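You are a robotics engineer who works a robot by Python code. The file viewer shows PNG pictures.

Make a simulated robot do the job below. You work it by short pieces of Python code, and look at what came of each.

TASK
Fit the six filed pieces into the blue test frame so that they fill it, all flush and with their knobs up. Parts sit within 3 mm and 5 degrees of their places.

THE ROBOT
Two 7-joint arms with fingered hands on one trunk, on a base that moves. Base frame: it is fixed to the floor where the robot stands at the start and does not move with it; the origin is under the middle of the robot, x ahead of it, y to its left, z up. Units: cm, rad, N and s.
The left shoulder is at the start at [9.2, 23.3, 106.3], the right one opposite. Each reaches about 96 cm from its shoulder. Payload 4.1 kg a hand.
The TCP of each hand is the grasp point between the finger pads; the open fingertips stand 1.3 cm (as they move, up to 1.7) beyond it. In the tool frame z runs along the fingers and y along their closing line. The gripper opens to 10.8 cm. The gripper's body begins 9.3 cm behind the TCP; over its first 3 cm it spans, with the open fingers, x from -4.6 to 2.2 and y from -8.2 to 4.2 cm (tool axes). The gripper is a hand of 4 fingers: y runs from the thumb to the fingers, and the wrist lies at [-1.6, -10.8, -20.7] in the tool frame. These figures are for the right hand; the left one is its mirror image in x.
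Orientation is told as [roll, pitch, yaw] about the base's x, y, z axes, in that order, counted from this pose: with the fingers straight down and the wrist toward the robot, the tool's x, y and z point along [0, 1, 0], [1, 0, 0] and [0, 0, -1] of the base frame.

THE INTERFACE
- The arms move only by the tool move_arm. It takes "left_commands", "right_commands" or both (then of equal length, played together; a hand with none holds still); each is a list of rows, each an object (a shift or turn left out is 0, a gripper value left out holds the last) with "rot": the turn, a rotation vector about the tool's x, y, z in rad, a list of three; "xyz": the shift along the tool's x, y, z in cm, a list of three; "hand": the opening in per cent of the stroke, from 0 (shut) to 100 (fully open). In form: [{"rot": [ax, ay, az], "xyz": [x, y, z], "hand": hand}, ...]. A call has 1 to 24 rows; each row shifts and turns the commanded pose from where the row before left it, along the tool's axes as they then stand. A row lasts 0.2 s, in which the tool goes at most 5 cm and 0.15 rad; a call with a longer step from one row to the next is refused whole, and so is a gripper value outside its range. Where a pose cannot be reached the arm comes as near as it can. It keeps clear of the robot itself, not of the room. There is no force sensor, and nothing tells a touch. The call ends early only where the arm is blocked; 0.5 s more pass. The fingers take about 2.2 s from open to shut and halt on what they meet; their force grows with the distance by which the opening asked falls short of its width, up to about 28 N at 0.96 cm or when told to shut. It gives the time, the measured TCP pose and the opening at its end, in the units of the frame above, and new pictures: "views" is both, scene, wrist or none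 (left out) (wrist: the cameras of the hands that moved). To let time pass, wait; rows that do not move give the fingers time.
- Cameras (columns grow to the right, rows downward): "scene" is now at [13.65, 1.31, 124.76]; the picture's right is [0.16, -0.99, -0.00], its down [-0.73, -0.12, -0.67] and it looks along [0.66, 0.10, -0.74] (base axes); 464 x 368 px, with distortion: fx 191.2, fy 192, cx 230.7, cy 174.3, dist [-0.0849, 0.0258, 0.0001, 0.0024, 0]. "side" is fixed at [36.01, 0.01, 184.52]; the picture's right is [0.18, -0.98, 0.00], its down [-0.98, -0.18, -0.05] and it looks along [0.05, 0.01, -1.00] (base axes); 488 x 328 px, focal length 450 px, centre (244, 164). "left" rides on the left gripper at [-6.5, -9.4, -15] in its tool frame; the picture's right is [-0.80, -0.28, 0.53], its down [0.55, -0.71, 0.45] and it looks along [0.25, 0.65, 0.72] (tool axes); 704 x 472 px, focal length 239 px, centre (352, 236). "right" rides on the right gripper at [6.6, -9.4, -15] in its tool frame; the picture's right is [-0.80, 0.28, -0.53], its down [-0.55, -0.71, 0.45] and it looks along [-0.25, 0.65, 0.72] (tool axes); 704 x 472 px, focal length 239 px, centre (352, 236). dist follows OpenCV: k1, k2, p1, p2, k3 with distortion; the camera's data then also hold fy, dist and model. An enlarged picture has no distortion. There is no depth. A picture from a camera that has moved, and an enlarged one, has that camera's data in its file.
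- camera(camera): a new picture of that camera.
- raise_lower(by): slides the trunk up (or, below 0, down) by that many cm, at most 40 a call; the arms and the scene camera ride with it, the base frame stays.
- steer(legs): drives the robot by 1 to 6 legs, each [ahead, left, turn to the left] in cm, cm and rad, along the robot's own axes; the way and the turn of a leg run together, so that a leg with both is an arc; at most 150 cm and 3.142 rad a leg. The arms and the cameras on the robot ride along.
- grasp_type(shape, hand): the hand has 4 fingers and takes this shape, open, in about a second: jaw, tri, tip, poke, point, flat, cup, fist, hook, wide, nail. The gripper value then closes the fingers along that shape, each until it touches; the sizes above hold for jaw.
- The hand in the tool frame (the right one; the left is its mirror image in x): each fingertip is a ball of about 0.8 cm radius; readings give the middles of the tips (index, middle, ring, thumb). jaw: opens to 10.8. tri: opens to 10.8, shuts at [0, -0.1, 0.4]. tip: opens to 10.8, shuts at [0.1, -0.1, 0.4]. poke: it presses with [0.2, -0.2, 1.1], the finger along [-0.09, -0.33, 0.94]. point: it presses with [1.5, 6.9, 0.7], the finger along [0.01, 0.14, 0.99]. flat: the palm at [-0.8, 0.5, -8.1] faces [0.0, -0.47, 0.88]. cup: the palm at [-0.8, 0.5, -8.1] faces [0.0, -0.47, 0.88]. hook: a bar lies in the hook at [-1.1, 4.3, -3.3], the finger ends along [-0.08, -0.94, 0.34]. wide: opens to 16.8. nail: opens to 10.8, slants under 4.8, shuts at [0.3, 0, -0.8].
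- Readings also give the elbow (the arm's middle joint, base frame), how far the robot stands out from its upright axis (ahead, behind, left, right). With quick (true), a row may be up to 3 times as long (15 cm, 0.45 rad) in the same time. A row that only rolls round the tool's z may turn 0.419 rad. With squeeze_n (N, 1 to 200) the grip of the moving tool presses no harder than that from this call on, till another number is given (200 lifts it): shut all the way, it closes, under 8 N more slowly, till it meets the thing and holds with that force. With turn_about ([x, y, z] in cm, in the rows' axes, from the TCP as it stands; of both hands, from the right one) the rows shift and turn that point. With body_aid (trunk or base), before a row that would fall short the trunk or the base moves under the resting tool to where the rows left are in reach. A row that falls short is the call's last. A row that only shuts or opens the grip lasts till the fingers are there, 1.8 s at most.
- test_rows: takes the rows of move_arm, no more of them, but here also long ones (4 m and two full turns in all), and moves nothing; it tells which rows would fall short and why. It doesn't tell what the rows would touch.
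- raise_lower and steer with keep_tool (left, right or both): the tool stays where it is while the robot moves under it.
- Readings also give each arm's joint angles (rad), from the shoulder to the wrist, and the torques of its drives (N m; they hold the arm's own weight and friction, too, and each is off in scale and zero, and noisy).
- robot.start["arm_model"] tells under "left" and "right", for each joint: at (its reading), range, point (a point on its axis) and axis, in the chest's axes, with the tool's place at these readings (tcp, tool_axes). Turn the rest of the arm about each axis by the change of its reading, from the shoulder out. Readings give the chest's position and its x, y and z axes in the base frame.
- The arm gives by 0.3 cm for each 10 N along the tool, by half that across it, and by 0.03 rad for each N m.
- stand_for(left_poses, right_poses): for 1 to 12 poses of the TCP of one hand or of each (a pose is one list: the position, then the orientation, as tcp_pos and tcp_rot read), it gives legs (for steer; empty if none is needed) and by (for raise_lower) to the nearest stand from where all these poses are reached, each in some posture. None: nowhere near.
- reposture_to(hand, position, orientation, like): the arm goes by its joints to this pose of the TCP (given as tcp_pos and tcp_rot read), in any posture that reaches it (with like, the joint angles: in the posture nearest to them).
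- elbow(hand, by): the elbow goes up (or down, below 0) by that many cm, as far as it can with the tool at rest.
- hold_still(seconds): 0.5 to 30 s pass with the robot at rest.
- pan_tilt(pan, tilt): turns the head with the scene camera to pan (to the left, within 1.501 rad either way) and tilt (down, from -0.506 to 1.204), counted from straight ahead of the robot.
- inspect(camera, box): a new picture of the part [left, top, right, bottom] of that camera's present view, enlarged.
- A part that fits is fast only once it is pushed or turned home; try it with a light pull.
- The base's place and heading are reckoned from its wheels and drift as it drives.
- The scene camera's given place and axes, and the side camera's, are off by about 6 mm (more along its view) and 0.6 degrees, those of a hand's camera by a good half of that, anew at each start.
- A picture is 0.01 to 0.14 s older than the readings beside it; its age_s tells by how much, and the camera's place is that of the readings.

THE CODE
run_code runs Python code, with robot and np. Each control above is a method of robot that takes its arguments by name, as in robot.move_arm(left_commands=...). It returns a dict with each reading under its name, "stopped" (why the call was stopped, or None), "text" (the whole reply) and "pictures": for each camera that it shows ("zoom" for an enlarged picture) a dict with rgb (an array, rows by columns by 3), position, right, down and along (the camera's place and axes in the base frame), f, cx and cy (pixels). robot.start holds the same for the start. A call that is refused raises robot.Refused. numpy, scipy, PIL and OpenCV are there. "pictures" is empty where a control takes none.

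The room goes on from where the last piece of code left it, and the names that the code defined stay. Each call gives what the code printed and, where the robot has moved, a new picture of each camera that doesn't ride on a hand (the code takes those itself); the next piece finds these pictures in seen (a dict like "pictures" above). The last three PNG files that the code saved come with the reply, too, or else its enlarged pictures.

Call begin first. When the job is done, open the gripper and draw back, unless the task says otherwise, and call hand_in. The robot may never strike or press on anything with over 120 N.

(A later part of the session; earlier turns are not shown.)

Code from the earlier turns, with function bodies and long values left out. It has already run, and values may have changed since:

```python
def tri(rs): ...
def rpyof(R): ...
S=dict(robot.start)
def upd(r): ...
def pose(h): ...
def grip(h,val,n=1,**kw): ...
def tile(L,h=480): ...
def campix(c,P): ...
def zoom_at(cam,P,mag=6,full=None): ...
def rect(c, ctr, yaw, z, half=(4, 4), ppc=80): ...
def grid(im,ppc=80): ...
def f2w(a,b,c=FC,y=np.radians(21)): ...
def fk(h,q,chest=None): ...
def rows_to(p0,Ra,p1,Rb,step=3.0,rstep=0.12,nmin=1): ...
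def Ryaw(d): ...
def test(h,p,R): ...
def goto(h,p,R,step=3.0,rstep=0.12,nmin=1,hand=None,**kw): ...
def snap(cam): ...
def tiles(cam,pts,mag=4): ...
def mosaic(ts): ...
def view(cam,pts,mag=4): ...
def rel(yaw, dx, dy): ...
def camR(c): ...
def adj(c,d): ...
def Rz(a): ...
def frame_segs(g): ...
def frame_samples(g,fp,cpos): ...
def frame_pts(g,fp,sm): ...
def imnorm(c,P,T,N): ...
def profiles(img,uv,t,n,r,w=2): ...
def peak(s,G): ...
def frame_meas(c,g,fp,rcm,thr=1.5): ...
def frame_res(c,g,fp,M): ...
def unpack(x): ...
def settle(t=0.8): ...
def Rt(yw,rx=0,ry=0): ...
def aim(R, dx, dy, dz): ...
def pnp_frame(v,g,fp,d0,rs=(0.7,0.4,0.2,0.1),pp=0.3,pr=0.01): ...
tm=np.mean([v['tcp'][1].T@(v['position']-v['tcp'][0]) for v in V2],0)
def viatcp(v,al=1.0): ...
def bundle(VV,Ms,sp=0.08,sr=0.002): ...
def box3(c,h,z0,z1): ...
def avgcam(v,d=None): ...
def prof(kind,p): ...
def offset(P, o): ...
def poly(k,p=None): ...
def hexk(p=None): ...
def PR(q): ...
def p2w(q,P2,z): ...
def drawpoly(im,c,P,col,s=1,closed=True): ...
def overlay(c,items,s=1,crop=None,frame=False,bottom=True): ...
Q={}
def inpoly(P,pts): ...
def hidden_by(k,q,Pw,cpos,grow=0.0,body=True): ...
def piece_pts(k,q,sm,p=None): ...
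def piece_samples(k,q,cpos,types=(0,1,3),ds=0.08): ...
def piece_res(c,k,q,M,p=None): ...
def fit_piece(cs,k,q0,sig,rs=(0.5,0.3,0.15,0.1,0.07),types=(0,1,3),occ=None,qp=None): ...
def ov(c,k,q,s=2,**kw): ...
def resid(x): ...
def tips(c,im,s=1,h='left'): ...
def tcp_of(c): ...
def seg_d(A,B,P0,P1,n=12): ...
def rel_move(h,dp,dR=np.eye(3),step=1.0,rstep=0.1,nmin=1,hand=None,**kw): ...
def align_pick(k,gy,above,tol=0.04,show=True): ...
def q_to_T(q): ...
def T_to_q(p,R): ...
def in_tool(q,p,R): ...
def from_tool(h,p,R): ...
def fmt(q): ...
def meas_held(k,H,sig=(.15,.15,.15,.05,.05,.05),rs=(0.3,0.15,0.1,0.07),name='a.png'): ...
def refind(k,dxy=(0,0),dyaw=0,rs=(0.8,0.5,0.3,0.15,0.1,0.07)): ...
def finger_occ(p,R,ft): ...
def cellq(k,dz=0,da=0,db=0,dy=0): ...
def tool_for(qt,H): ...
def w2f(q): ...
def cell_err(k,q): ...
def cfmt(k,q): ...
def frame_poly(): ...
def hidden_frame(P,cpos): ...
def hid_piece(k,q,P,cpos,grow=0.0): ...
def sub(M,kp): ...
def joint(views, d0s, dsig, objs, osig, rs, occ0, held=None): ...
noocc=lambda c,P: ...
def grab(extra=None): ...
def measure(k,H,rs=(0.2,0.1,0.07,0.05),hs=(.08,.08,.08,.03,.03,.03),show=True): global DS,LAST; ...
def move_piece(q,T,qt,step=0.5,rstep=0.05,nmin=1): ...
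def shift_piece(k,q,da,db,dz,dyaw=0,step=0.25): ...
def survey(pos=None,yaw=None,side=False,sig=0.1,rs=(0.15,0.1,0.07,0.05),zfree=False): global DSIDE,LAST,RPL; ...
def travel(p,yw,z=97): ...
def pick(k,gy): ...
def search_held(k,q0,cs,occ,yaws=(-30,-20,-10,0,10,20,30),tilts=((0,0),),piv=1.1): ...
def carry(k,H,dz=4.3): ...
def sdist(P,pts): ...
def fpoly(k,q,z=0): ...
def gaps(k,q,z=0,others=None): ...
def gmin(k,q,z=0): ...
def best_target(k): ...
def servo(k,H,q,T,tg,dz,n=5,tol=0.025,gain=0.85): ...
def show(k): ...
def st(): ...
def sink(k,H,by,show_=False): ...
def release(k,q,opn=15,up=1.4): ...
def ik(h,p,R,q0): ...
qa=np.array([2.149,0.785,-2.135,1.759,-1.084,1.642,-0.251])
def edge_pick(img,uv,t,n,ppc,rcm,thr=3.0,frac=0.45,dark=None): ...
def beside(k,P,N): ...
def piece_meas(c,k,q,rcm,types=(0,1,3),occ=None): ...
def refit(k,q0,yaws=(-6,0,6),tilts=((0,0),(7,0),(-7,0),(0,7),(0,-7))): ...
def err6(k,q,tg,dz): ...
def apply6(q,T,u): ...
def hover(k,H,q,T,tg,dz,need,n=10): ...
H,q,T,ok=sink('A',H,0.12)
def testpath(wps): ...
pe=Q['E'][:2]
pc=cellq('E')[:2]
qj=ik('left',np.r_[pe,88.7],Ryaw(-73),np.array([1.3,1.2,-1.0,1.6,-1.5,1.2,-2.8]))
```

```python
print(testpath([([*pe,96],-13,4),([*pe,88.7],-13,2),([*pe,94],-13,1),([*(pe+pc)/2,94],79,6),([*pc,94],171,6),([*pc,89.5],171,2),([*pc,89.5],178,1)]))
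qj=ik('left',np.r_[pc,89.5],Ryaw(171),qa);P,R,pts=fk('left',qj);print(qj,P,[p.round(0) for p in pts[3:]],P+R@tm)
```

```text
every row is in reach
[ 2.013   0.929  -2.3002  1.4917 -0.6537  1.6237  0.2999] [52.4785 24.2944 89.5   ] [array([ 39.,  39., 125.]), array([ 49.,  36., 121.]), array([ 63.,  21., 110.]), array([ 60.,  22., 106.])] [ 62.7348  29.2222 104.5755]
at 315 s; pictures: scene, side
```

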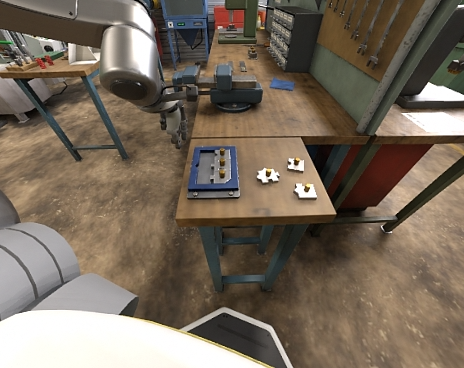

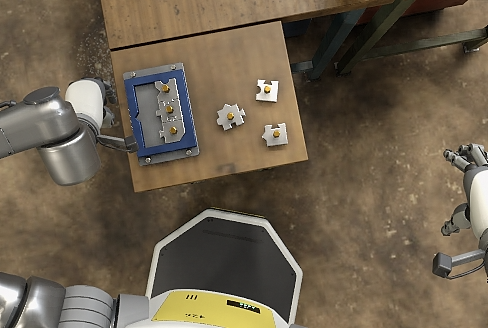

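```python
GP=np.array([0.04,0.08,0.38]);GH=1.0
H,q,c=pick('E',150)
if S['left_opening']>0.1:
    rel_move('left',[0,0,0.4],step=0.2);settle(1.5);q0=from_tool(H,*pose('left'));q0[4:]=0
    H,q=refit('E',q0)
```

```text
OFF left 0.30667123562293386 0.5956078788937239 t: 319.1
left_tcp_pos: [48.73, -4.95, 96.0]
left_tcp_rot: [-0.003, 0.007, -0.229]
left_opening: 2.72
left_shape: tri
left_fingertips: [[-1.02, 2.08, 0.4], [0.93, 2.24, 0.44], [2.68, -0.76, -5.97], [0.
piece [49.0407 -5.0443 87.2201] -162.15 [(220, 0.91)] err [-0.1796 -0.0481 -1.2395] [-0.1987 -0.0951  0.4364]
piece [49.0601 -5.09   87.2519] -162.17 [(200, 0.89)] err [ 0.0645  0.047  -0.1178] [ 0.0098  0.4819 -0.0213]
piece [48.984  -5.0993 87.2438] -162.19 [(201, 0.9)] err [-0.0328 -0.0579  0.0608] [ 0.083  -0.0269 -0.0019]
piece [48.9855 -5.1001 87.2453] -162.21 [(201, 0.89)] err [-0.0319 -0.0587 -2.1431] [ 0.0815 -0.0249 -0.0259]
piece [48.9848 -5.1819 87.2712] -162.35 [(119, 0.99)] err [ 0.0586 -0.0119  0.1283] [ 0.1515  0.0004 -0.1357]
piece [48.9585 -5.0848 87.2728] -162.23 [(127, 0.99)] err [ 0.0451 -0.0251 -0.1274] [-0.3582 -0.2768 -0.08  ]
piece [48.9904 -5.1251 87.2727] -162.27 [(119, 0.99)] err [0.0312 0.0168 0.1325] [-0.0097 -0.1723  0.369 ]
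0.56 [[-0.99, 1.13, 0.43], [1.02, 1.03, 0.4], [2.73, -0.52, -6.91], [-0.05, -1.12, 0.25]]
held xyz [49.054 -5.168 87.277] yaw -160.97 tilt [-0.22  0.04] [(141, 1.0)] in tool [0.0469 0.1728 1.2227] sd [0.0243 0.0087 0.0434] [0.4293 0.8505 0.5788]
0.64 [[-0.99, 1.13, 0.43], [1.02, 0.87, 0.37], [2.78, -0.42, -7.07], [-0.09, -1.01, 0.29]]
held xyz [49.184 -5.17  88.075] yaw -159.46 tilt [0.3 0.3] [(143, 0.97)] in tool [0.0325 0.1906 1.204 ] sd [0.026  0.0086 0.048 ] [0.4628 0.9245 0.5943]
142 xyz [49.089 -4.979 88.584] yaw -159.96 tilt [1.23 1.11] [(143, 0.99)]
142 xyz [49.09  -4.98  88.583] yaw -160.01 tilt [1.09 1.09] [(143, 0.99)]
142 xyz [49.091 -4.98  88.582] yaw -159.97 tilt [1.23 1.21] [(143, 0.99)]
xyz [49.045 -5.021 88.377] yaw -159.98 tilt [-0.11  0.45] ['fr 0/0.00 E 95/0.91', 'fr 448/0.96 E 148/0.85'] [0.0581 0.2398 1.3389] 0.58
at 336 s; pictures: scene, side, a.png, b.png
```

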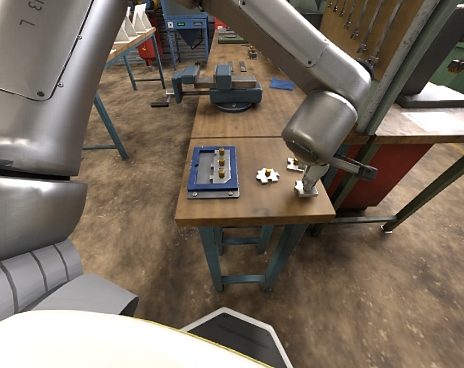

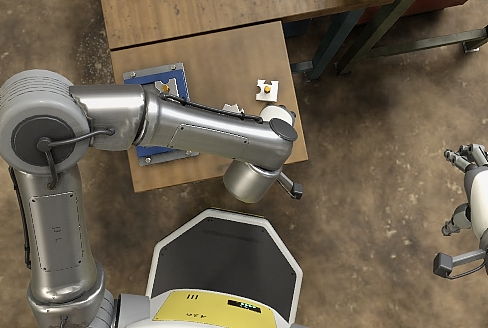

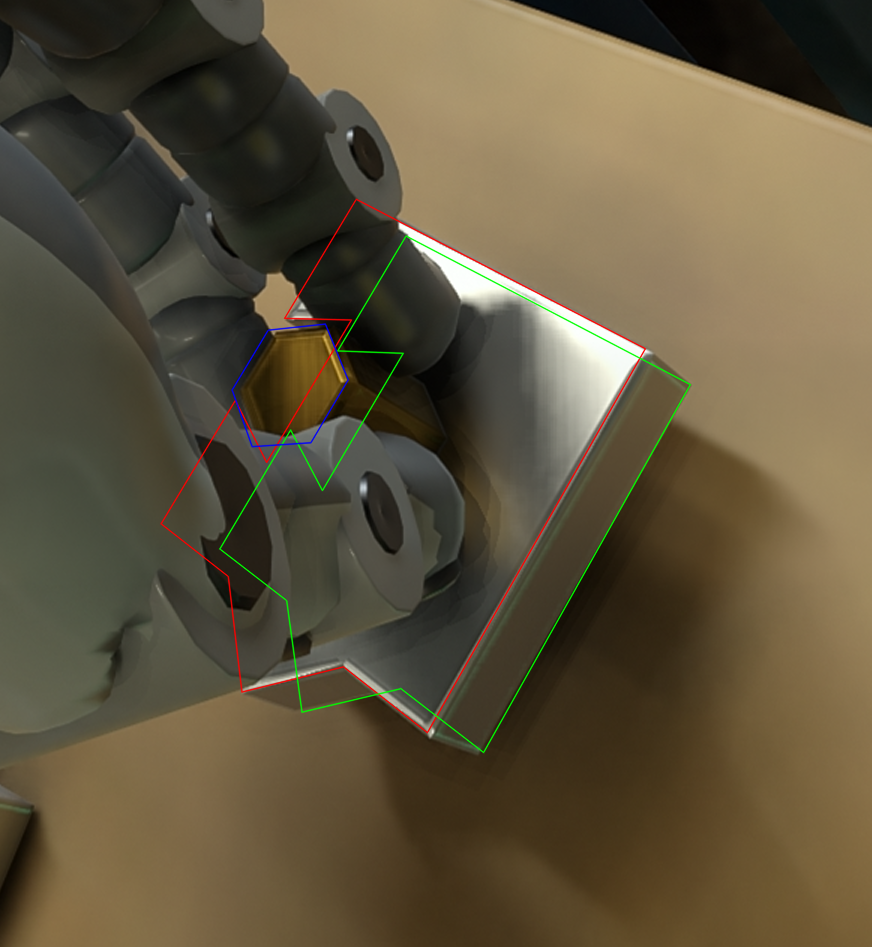

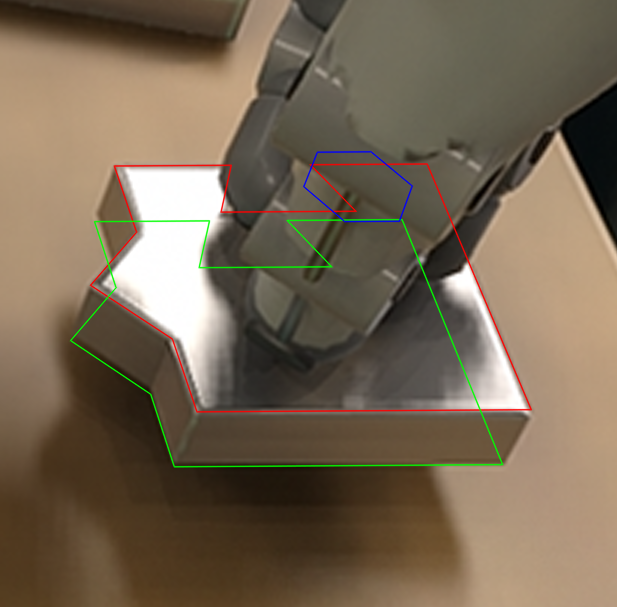

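```python
p0,R=pose('left');rel_move('left',[0,0,94-p0[2]],step=0.8)
goto('left',[*(pe+pc)/2,94],Ryaw(79),step=1.2,rstep=0.07);settle(0.5);print(S['left_opening'],S['left_fingertips'])
H2,q,c=meas_held('E',H,name=None)
if S['left_opening']>0.1 and carry('E',H):
    H,q,T=measure('E',H,rs=(0.3,0.2,0.1,0.07,0.05),hs=(.15,.15,.2,.05,.05,.05))
    tg=best_target('E')
```

```text
0.5 [[-0.97, 1.1, 0.43], [0.96, 0.95, 0.37], [2.78, -0.42, -7.07], [-0.09, -1.01, 0.29]]
held xyz [50.68   9.827 92.8  ] yaw -69.00 tilt [0.9  0.99] [(147, 0.97)] in tool [-0.0213  0.2188  1.2936] sd [0.0094 0.033  0.0615] [0.4295 0.5395 0.8785]
0.37 [[-0.88, 1.22, 0.42], [0.96, 0.95, 0.37], [2.78, -0.42, -7.07], [-0.09, -1.01, 0.29]] [2.063, 0.963, -2.255, 1.491, -0.67, 1.717, 0.29]
E: da -0.140 db +0.306 dz +4.264 yaw +0.89 tilt +0.41 -0.30 | sd [0.011 0.007 0.012] [0.19 0.38 0.39] | tool [0.032 0.271 1.39 ] open 0.37
    ['fr 191/0.99 E 145/0.98 B 0/0.00 F 57/1.00 A 173/0.99', 'fr 395/0.98 E 254/0.96 B 244/0.95 F 225/0.96 A 184/0.94']
target [0.014 0.014 0.055] {'frame': 0.079, 'B': 4.073, 'F': 0.144, 'A': 0.078}
at 350 s; pictures: scene, side, a.png, b.png
```

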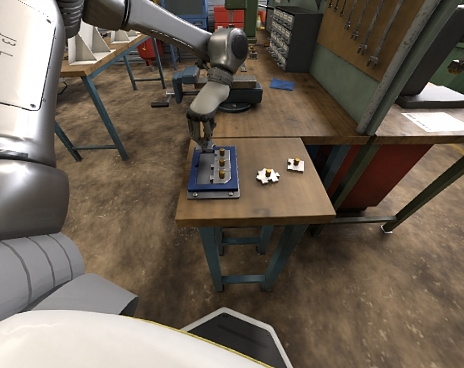

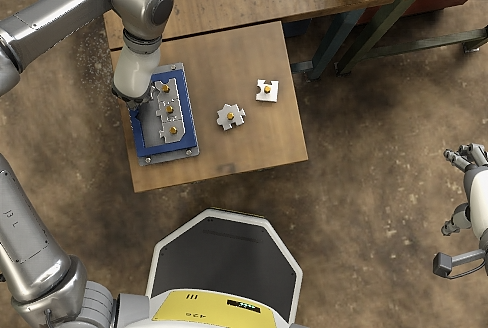

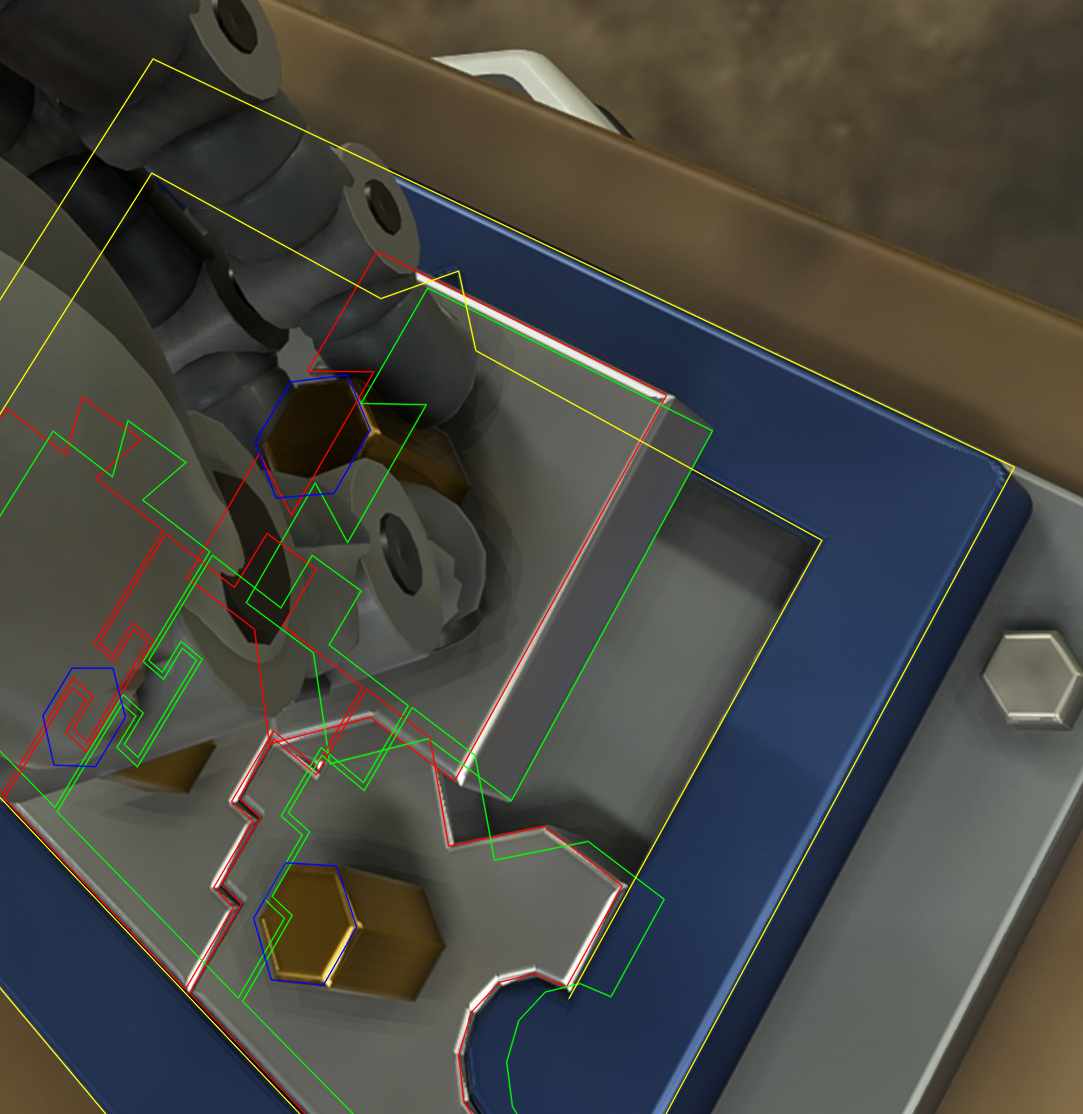

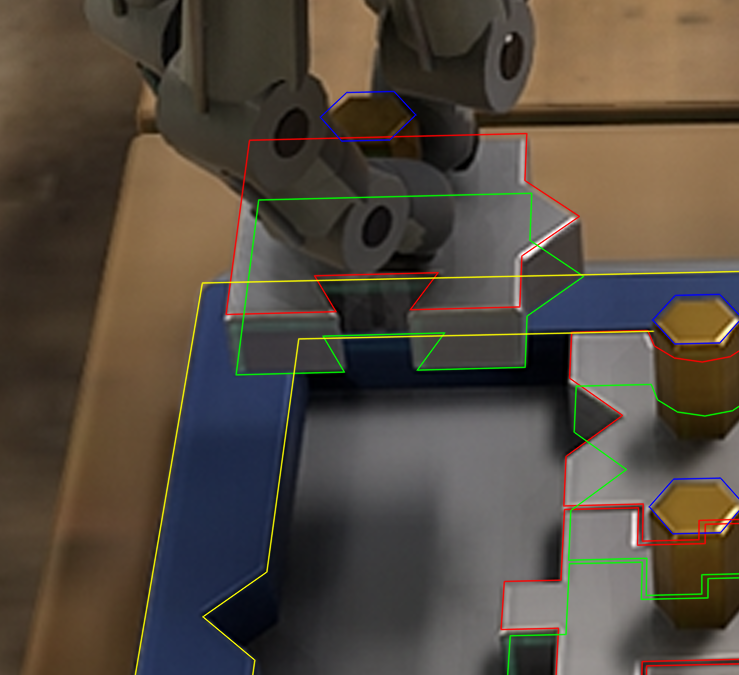

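```python
apply6(q,T,-err6('E',q,tg,2.0));settle(0.8);H,q,T=measure('E',H,show=False)
H,q,T,ok=hover('E',H,q,T,tg,1.38,0.045);print(ok)
if ok:
    for by in(0.25,0.25,0.35,0.3):
        H,q,T,ok=sink('E',H,by)
        if not ok: break
show('E')
```

```text
E: da +0.143 db -0.010 dz +1.966 yaw -0.31 tilt +0.32 -0.25 | sd [0.01  0.007 0.011] [0.18 0.36 0.38] | tool [0.02  0.277 1.38 ] open 0.37
     gap -0.066
E: da -0.081 db +0.020 dz +1.404 yaw +0.18 tilt -0.14 +0.30 | sd [0.01  0.007 0.011] [0.18 0.38 0.4 ] | tool [0.019 0.28  1.385] open 0.38
     gap 0.014
E: da +0.027 db +0.016 dz +1.371 yaw +0.17 tilt -0.04 -0.12 | sd [0.01  0.007 0.011] [0.18 0.38 0.41] | tool [0.02  0.288 1.397] open 0.38
     gap 0.058
True
E: da +0.048 db +0.016 dz +1.114 yaw -0.07 tilt -0.16 -0.84 | sd [0.011 0.007 0.012] [0.18 0.39 0.39] | tool [-0.006  0.255  1.419] open 0.38
    in-hand change [-0.026 -0.033  0.022] 0.79 gaps {'frame': 0.027, 'B': 4.118, 'F': 0.174, 'A': 0.101}
E: da +0.013 db +0.021 dz +0.880 yaw -0.08 tilt -0.45 -0.11 | sd [0.013 0.008 0.011] [0.2  0.44 0.41] | tool [-0.003  0.266  1.415] open 0.38
    in-hand change [ 0.003  0.01  -0.004] 0.79 gaps {'frame': 0.076, 'B': 4.07, 'F': 0.145, 'A': 0.072}
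E: da -0.002 db +0.022 dz +0.535 yaw -0.08 tilt -0.44 -0.22 | sd [0.014 0.008 0.012] [0.22 0.45 0.44] | tool [-0.003  0.267  1.424] open 0.38
    in-hand change [0.    0.001 0.009] 0.16 gaps {'frame': 0.08, 'B': 4.059, 'F': 0.142, 'A': 0.065}
E: da +0.040 db -0.000 dz +0.193 yaw -0.02 tilt -0.60 -0.48 | sd [0.018 0.01  0.013] [0.24 0.52 0.59] | tool [-0.01   0.254  1.428] open 0.38
    in-hand change [-0.007 -0.012  0.004] 0.27 gaps {'frame': 0.044, 'B': 4.095, 'F': 0.145, 'A': 0.08}
at 361 s; pictures: scene, side, a.png, b.png
```

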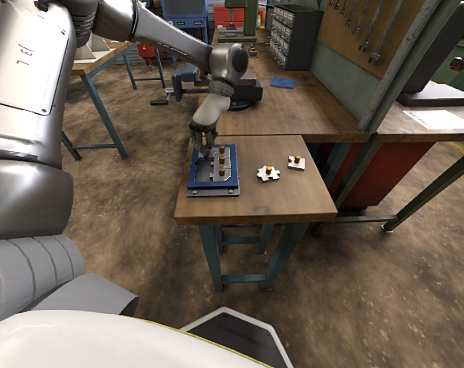

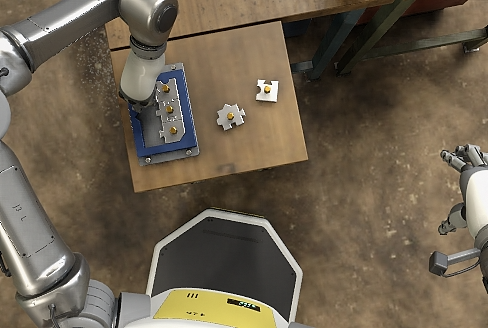

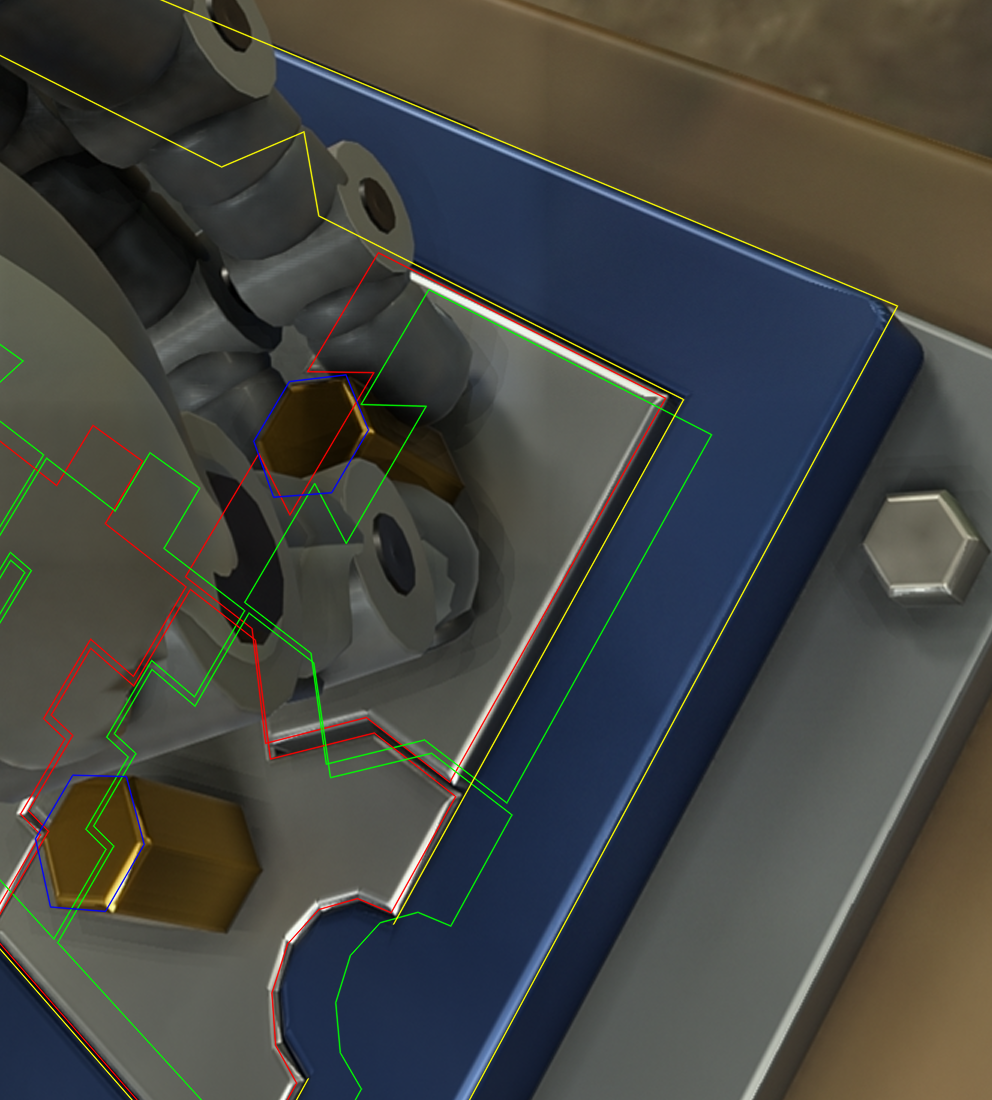

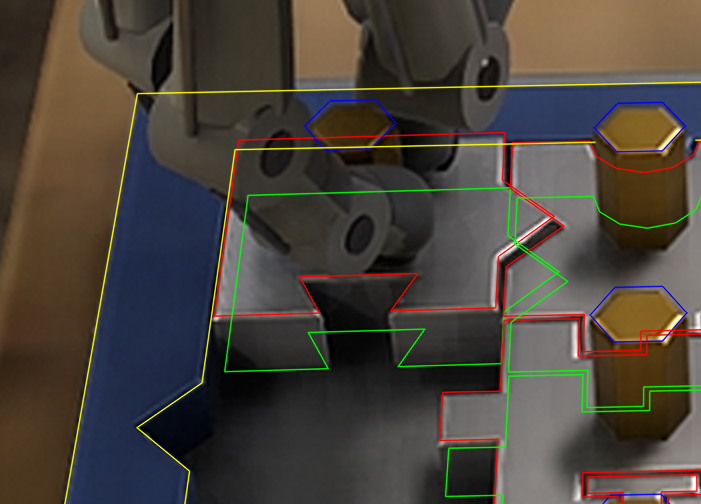

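```python
H,q,T,ok=sink('E',H,0.19)
if abs(cell_err('E',q)[2])<0.09:
    release('E',q);goto('left',[50,26,98],Ryaw(95));survey([47,29,96],21,side=True)
    best_target('D')
```

```text
E: da +0.014 db -0.002 dz +0.065 yaw -0.13 tilt -0.25 -0.04 | sd [0.016 0.009 0.013] [0.24 0.5  0.49] | tool [-0.006  0.262  1.428] open 0.38
    in-hand change [0.004 0.008 0.   ] 0.54 gaps {'frame': 0.075, 'B': 4.062, 'F': 0.129, 'A': 0.056}
1.49 [[-1.02, 1.55, 0.43], [0.93, 1.63, 0.41], [2.67, -0.84, -5.93], [0.0, -1.67, 0.4]]
B: da +0.032 db -0.022 dz +0.006 yaw +0.04 tilt +0.01 +0.01 [0.006 0.004 0.008]
F: da +0.038 db -0.029 dz +0.005 yaw +0.04 tilt +0.02 +0.05 [0.006 0.004 0.008]
A: da +0.057 db -0.011 dz +0.005 yaw +0.07 tilt +0.01 +0.02 [0.008 0.005 0.009]
E: da -0.015 db +0.013 dz +0.005 yaw +0.51 tilt -0.01 -0.13 [0.006 0.005 0.008]
['fr 393/1.00 B 251/0.81 F 294/0.95 A 226/0.97 E 297/0.98', 'fr 396/0.99 B 244/0.98 F 225/0.96 A 181/0.81 E 278/0.81', 'fr 352/0.99 B 264/0.98 F 277/0.99 A 204/1.00 E 287/0.99']
target [-0.004 -0.009  0.474] {'frame': 0.08, 'B': 0.111, 'F': 0.062, 'A': 0.171, 'E': 0.076}
at 374 s; pictures: scene, side, a.png, b.png, c.png
```

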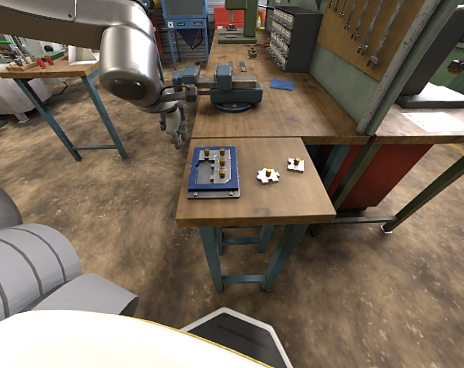

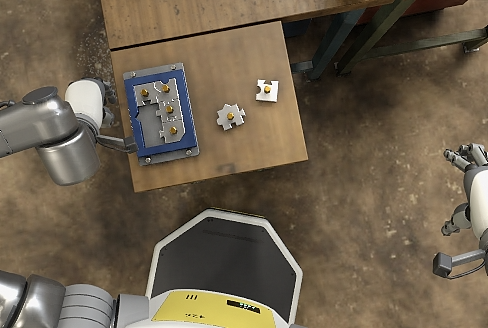

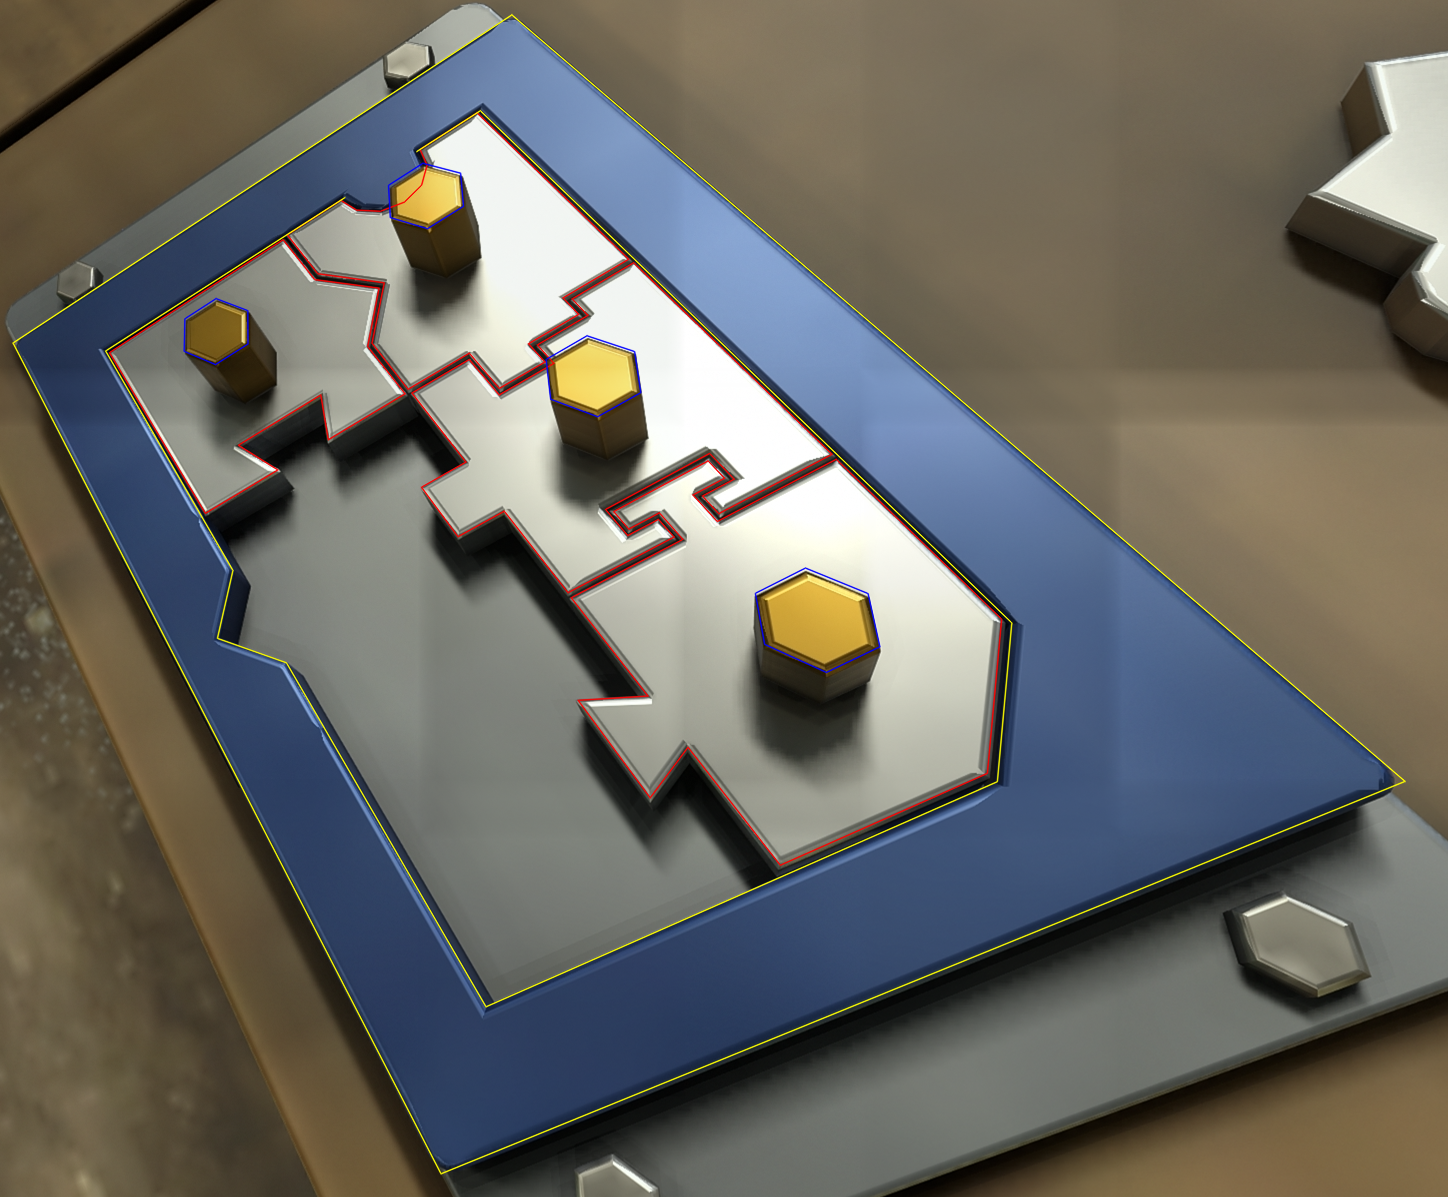

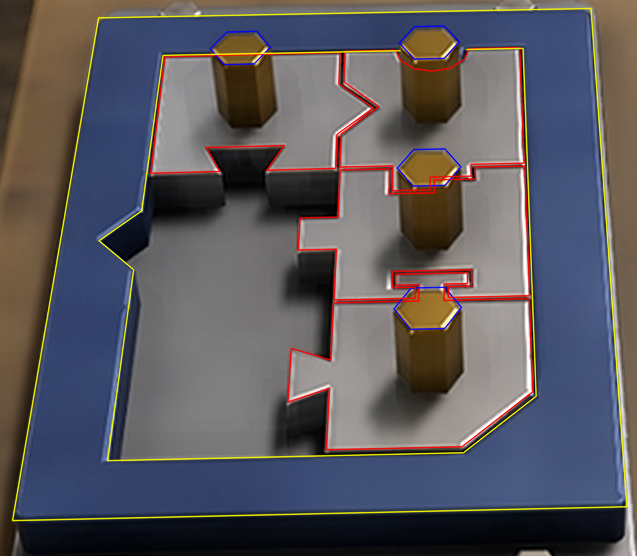

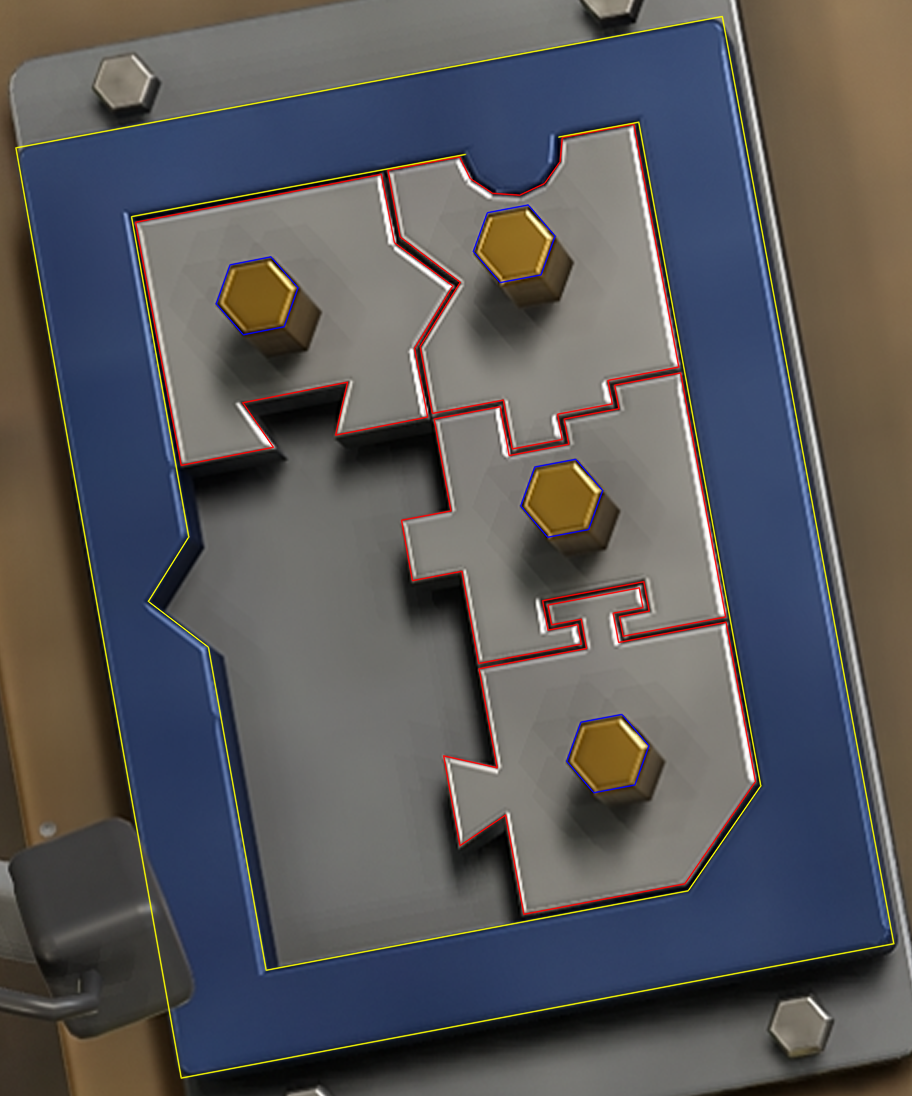

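```python
GH=1.03
H,q,c=pick('D',90)
if S['left_opening']>0.1:
    rel_move('left',[0,0,0.4],step=0.2);settle(1.5);q0=from_tool(H,*pose('left'));q0[4:]=0
    H,q=refit('D',q0)
```

```text
piece [50.8943  5.3311 87.2167] -58.16 [(306, 0.9)] err [ 0.0385 -0.0749 -1.157 ] [ 0.0601 -0.1496 -0.1471]
piece [50.9793  5.3025 87.231 ] -58.14 [(267, 0.91)] err [-0.0473 -0.0126 -0.0294] [-0.2214  0.3811 -0.149 ]
piece [50.977  5.3   87.231] -58.15 [(267, 0.92)] err [-0.05   -0.0147 -2.2292] [-0.2201  0.3827 -0.1572]
piece [50.9418  5.4305 87.2442] -57.84 [(182, 0.87)] err [ 0.0661  0.1368 -0.0967] [ 0.1871 -0.0743  0.7198]
piece [50.9428  5.3862 87.2391] -57.81 [(179, 0.92)] err [-0.0569 -0.0371  0.0739] [ 0.2027 -0.0739 -0.1154]
piece [50.9118  5.4366 87.2321] -57.86 [(180, 0.9)] err [-0.0336 -0.0143  0.0623] [-0.0496  0.2442 -0.1876]
0.43 [[-1.03, 0.9, 0.49], [0.96, 1.01, 0.46], [2.72, -0.57, -6.95], [-0.03, -1.19, 0.25]]
held xyz [51.022  5.526 87.23 ] yaw -57.01 tilt [-0.35 -0.28] [(207, 0.87)] in tool [0.0767 0.1808 1.3212] sd [0.0124 0.0193 0.0366] [0.243  0.4247 0.4397]
0.43 [[-1.02, 0.96, 0.48], [0.96, 1.01, 0.46], [2.71, -0.39, -7.07], [-0.03, -1.19, 0.25]]
held xyz [51.056  5.419 88.036] yaw -56.40 tilt [-1.15  1.62] [(210, 0.88)] in tool [0.0698 0.1473 1.3151] sd [0.014  0.0233 0.0449] [0.2318 0.4053 0.437 ]
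192 xyz [51.117  5.448 88.34 ] yaw -56.74 tilt [-1.56  1.87] [(211, 0.91)]
192 xyz [51.119  5.451 88.333] yaw -56.75 tilt [-1.53  1.82] [(211, 0.91)]
192 xyz [51.119  5.451 88.332] yaw -56.73 tilt [-1.51  1.83] [(211, 0.91)]
xyz [51.086  5.483 88.287] yaw -56.50 tilt [-1.32  1.68] ['fr 0/0.00 D 111/0.95', 'fr 423/0.93 D 127/0.95'] [0.083  0.1508 1.3465] 0.41
at 392 s; pictures: scene, side, a.png, b.png
```

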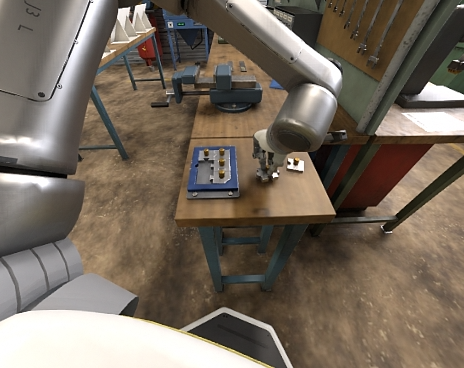

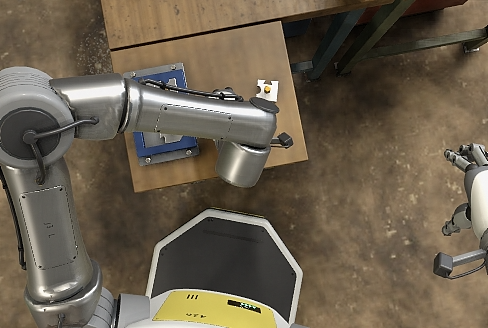

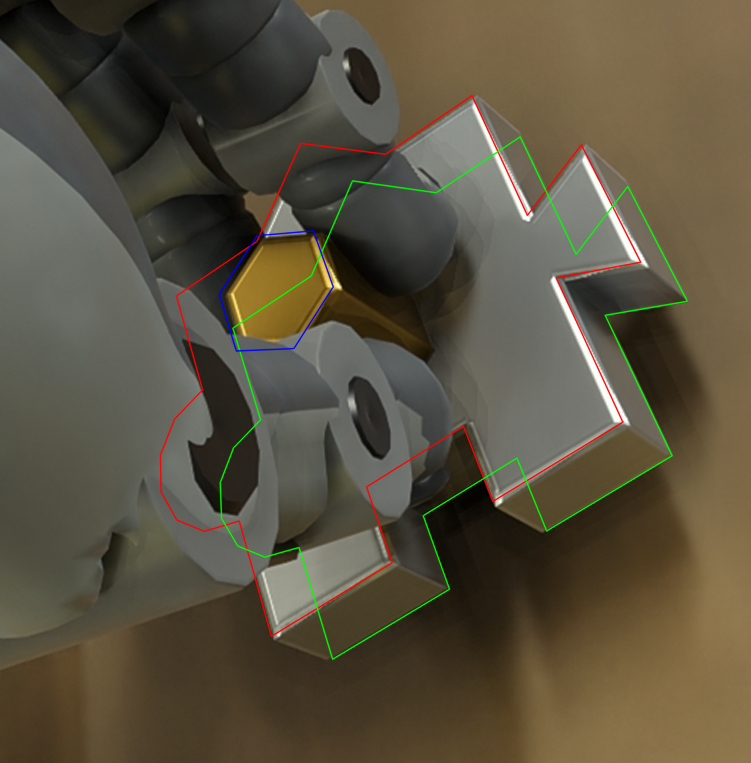

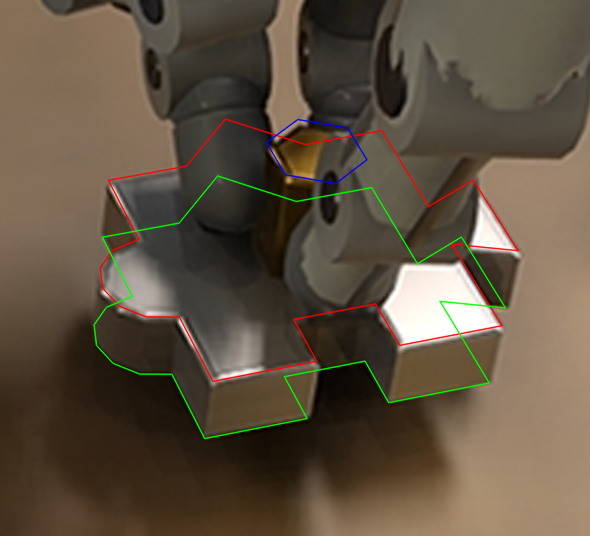

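```python
if carry('D',H,4.6):
    H,q,T=measure('D',H,rs=(0.3,0.2,0.1,0.07,0.05),hs=(.15,.15,.2,.05,.05,.05))
    tg=best_target('D')
    if np.abs(cell_err('D',q)[:2]).max()<0.5:
        apply6(q,T,-err6('D',q,tg,2.0));settle(0.8);H,q,T=measure('D',H,show=False)
        H,q,T,ok=hover('D',H,q,T,tg,1.38,0.038);print(ok);show('D')
```

```text
0.41 [[-0.94, 0.89, 0.34], [0.96, 1.01, 0.46], [2.71, -0.39, -7.07], [-0.03, -1.19, 0.25]] [2.199, 0.899, -2.155, 1.829, -1.108, 1.696, -0.253]
D: da -0.036 db -0.091 dz +4.480 yaw -0.43 tilt +0.39 +0.14 | sd [0.008 0.009 0.013] [0.17 0.28 0.32] | tool [0.073 0.139 1.35 ] open 0.41
    ['fr 267/0.98 D 214/0.95 B 252/0.81 F 262/0.96 A 220/0.99 E 233/0.94', 'fr 324/0.98 D 220/0.84 B 242/0.96 F 228/0.98 A 180/0.82 E 80/0.80']
target [-0.004 -0.009  0.474] {'frame': 0.08, 'B': 0.111, 'F': 0.062, 'A': 0.171, 'E': 0.076}
D: da -0.017 db +0.058 dz +2.048 yaw +0.60 tilt -0.76 -0.46 | sd [0.007 0.008 0.012] [0.17 0.28 0.3 ] | tool [0.072 0.146 1.348] open 0.41
     gap 0.022
D: da +0.004 db -0.011 dz +1.363 yaw +0.61 tilt -0.26 -0.02 | sd [0.007 0.008 0.012] [0.17 0.26 0.29] | tool [0.067 0.148 1.353] open 0.41
     gap 0.066
True
at 404 s; pictures: scene, side, a.png, b.png
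```

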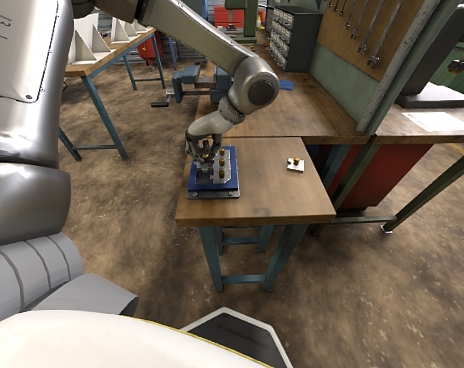

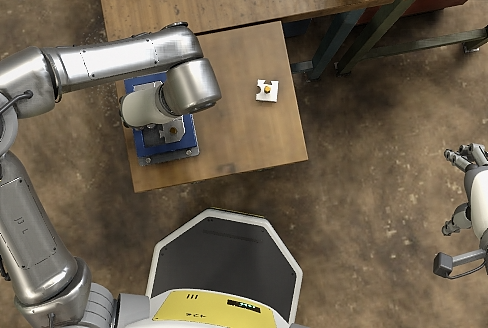

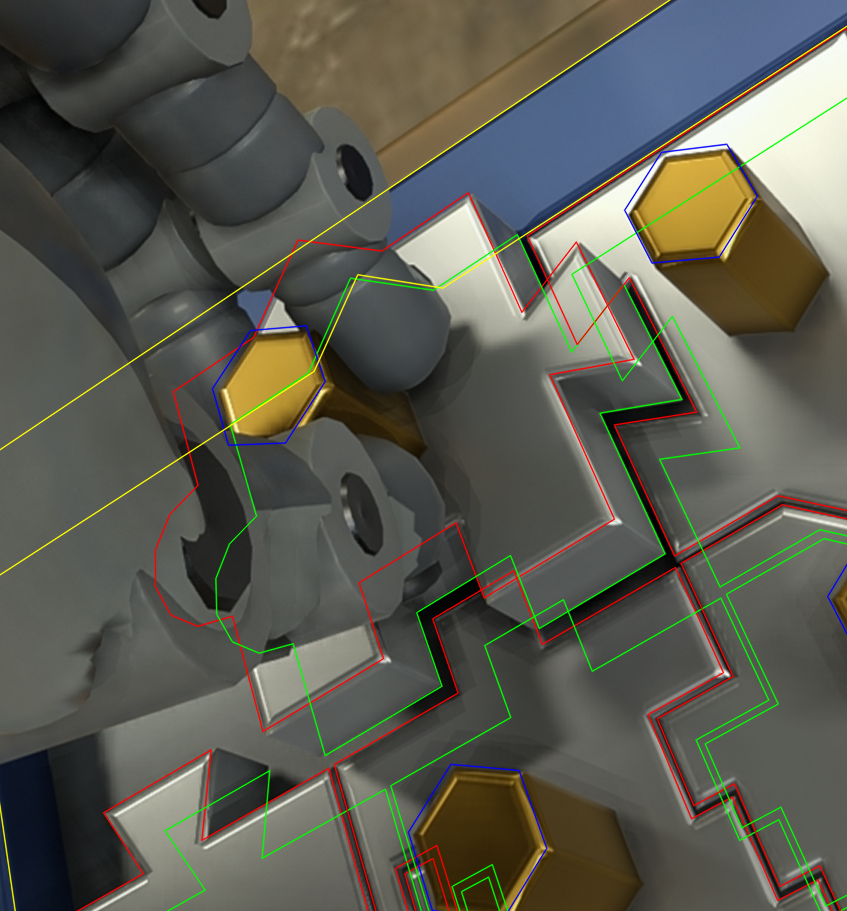

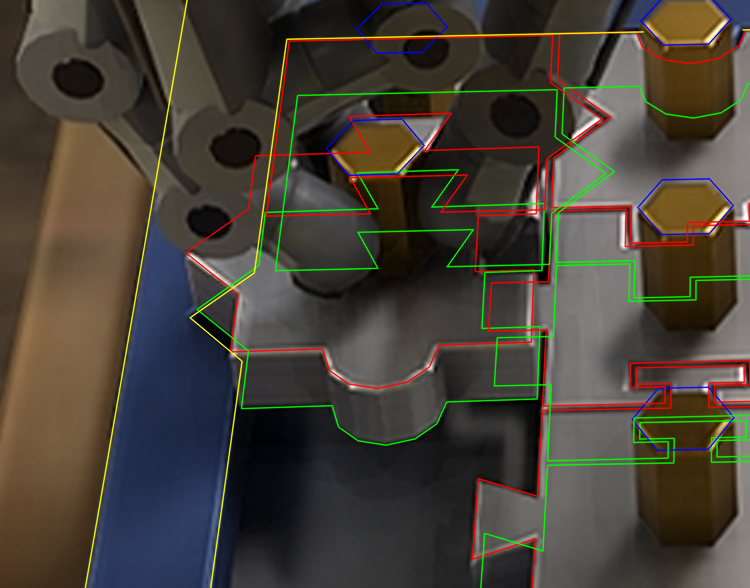

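```python
for by in(0.25,0.25,0.35,0.3):
    H,q,T,ok=sink('D',H,by)
    if not ok: break
show('D')
```

```text
D: da -0.001 db -0.068 dz +1.106 yaw +0.10 tilt -0.53 -0.40 | sd [0.009 0.009 0.013] [0.2  0.26 0.34] | tool [0.046 0.107 1.373] open 0.41
    in-hand change [-0.021 -0.041  0.02 ] 0.71 gaps {'frame': 0.15, 'B': 0.075, 'F': 0.037, 'A': 0.135, 'E': 0.028}
D: da +0.021 db -0.081 dz +0.871 yaw +0.06 tilt -0.79 -0.54 | sd [0.01  0.011 0.014] [0.22 0.35 0.44] | tool [0.065 0.124 1.356] open 0.42
    in-hand change [ 0.019  0.017 -0.017] 0.26 gaps {'frame': 0.146, 'B': 0.094, 'F': 0.02, 'A': 0.109, 'E': 0.018}
D: da -0.030 db -0.090 dz +0.532 yaw +0.12 tilt +0.12 +0.34 | sd [0.012 0.01  0.013] [0.24 0.31 0.52] | tool [0.088 0.118 1.387] open 0.36
    in-hand change [ 0.023 -0.006  0.031] 1.22 gaps {'frame': 0.128, 'B': 0.032, 'F': 0.019, 'A': 0.177, 'E': 0.005}
D: da -0.012 db -0.062 dz +0.197 yaw +0.09 tilt -0.18 +0.59 | sd [0.014 0.012 0.017] [0.29 0.42 0.62] | tool [0.077 0.113 1.39 ] open 0.36
    in-hand change [-0.011 -0.004  0.002] 0.38 gaps {'frame': 0.122, 'B': 0.056, 'F': 0.031, 'A': 0.169, 'E': 0.027}
at 409 s; pictures: scene, side, a.png, b.png
```

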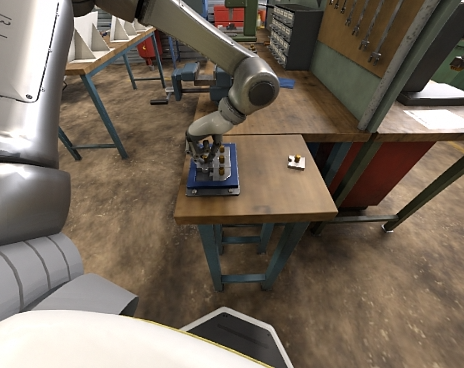

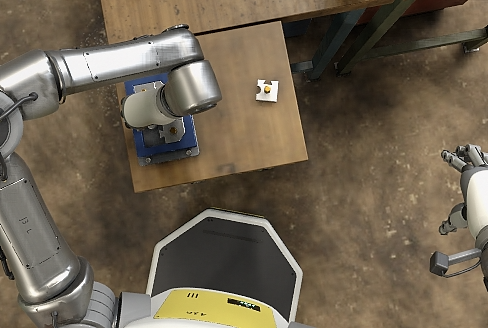

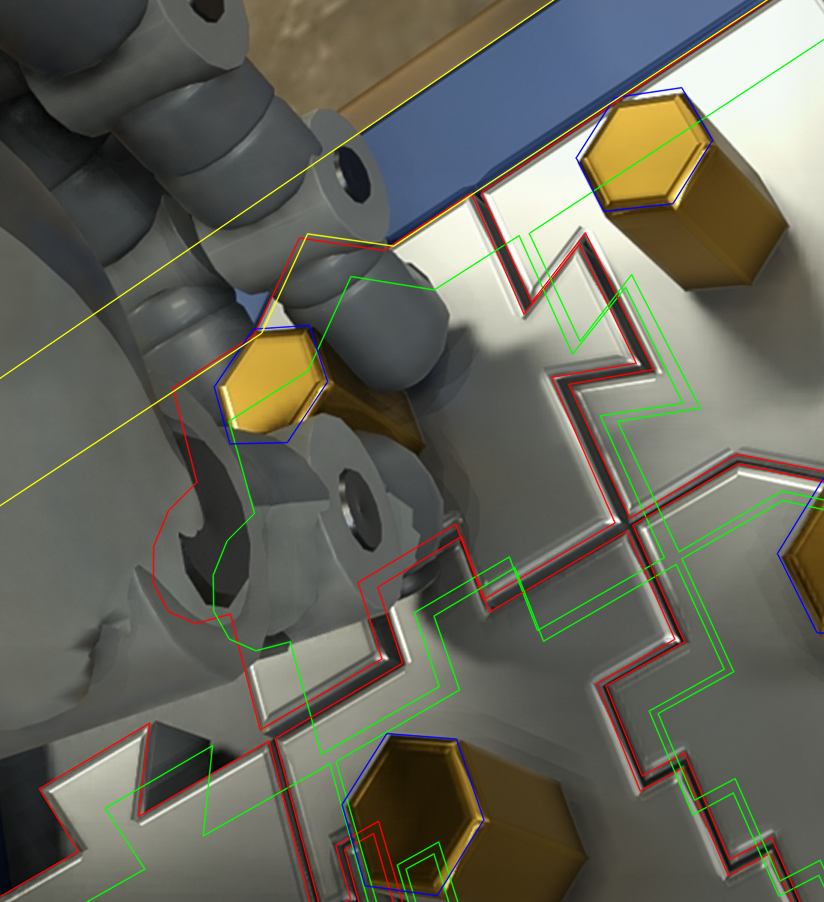

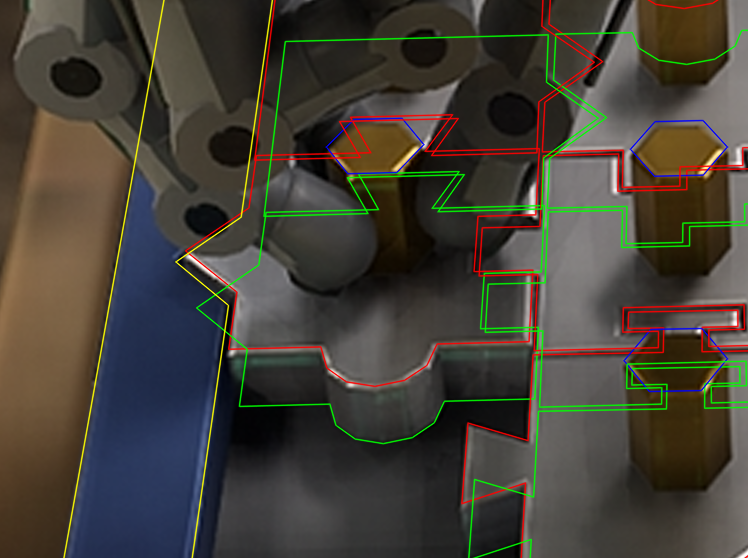

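```python
shift_piece('D',q,0.05,0.04,0);settle(0.6);H,q,T=measure('D',H,show=False)
H,q,T,ok=sink('D',H,max(0.1,cell_err('D',q)[2]));show('D')
```

```text
D: da +0.036 db -0.002 dz +0.185 yaw -0.25 tilt -0.36 +0.64 | sd [0.014 0.011 0.016] [0.28 0.4  0.59] | tool [0.092 0.093 1.37 ] open 0.36
D: da +0.001 db -0.003 dz +0.054 yaw +0.26 tilt +0.16 +0.33 | sd [0.014 0.012 0.016] [0.27 0.38 0.58] | tool [0.101 0.111 1.379] open 0.36
    in-hand change [0.01  0.019 0.009] 0.8 gaps {'frame': 0.078, 'B': 0.118, 'F': 0.054, 'A': 0.18, 'E': 0.07}
at 412 s; pictures: scene, side, a.png, b.png
```

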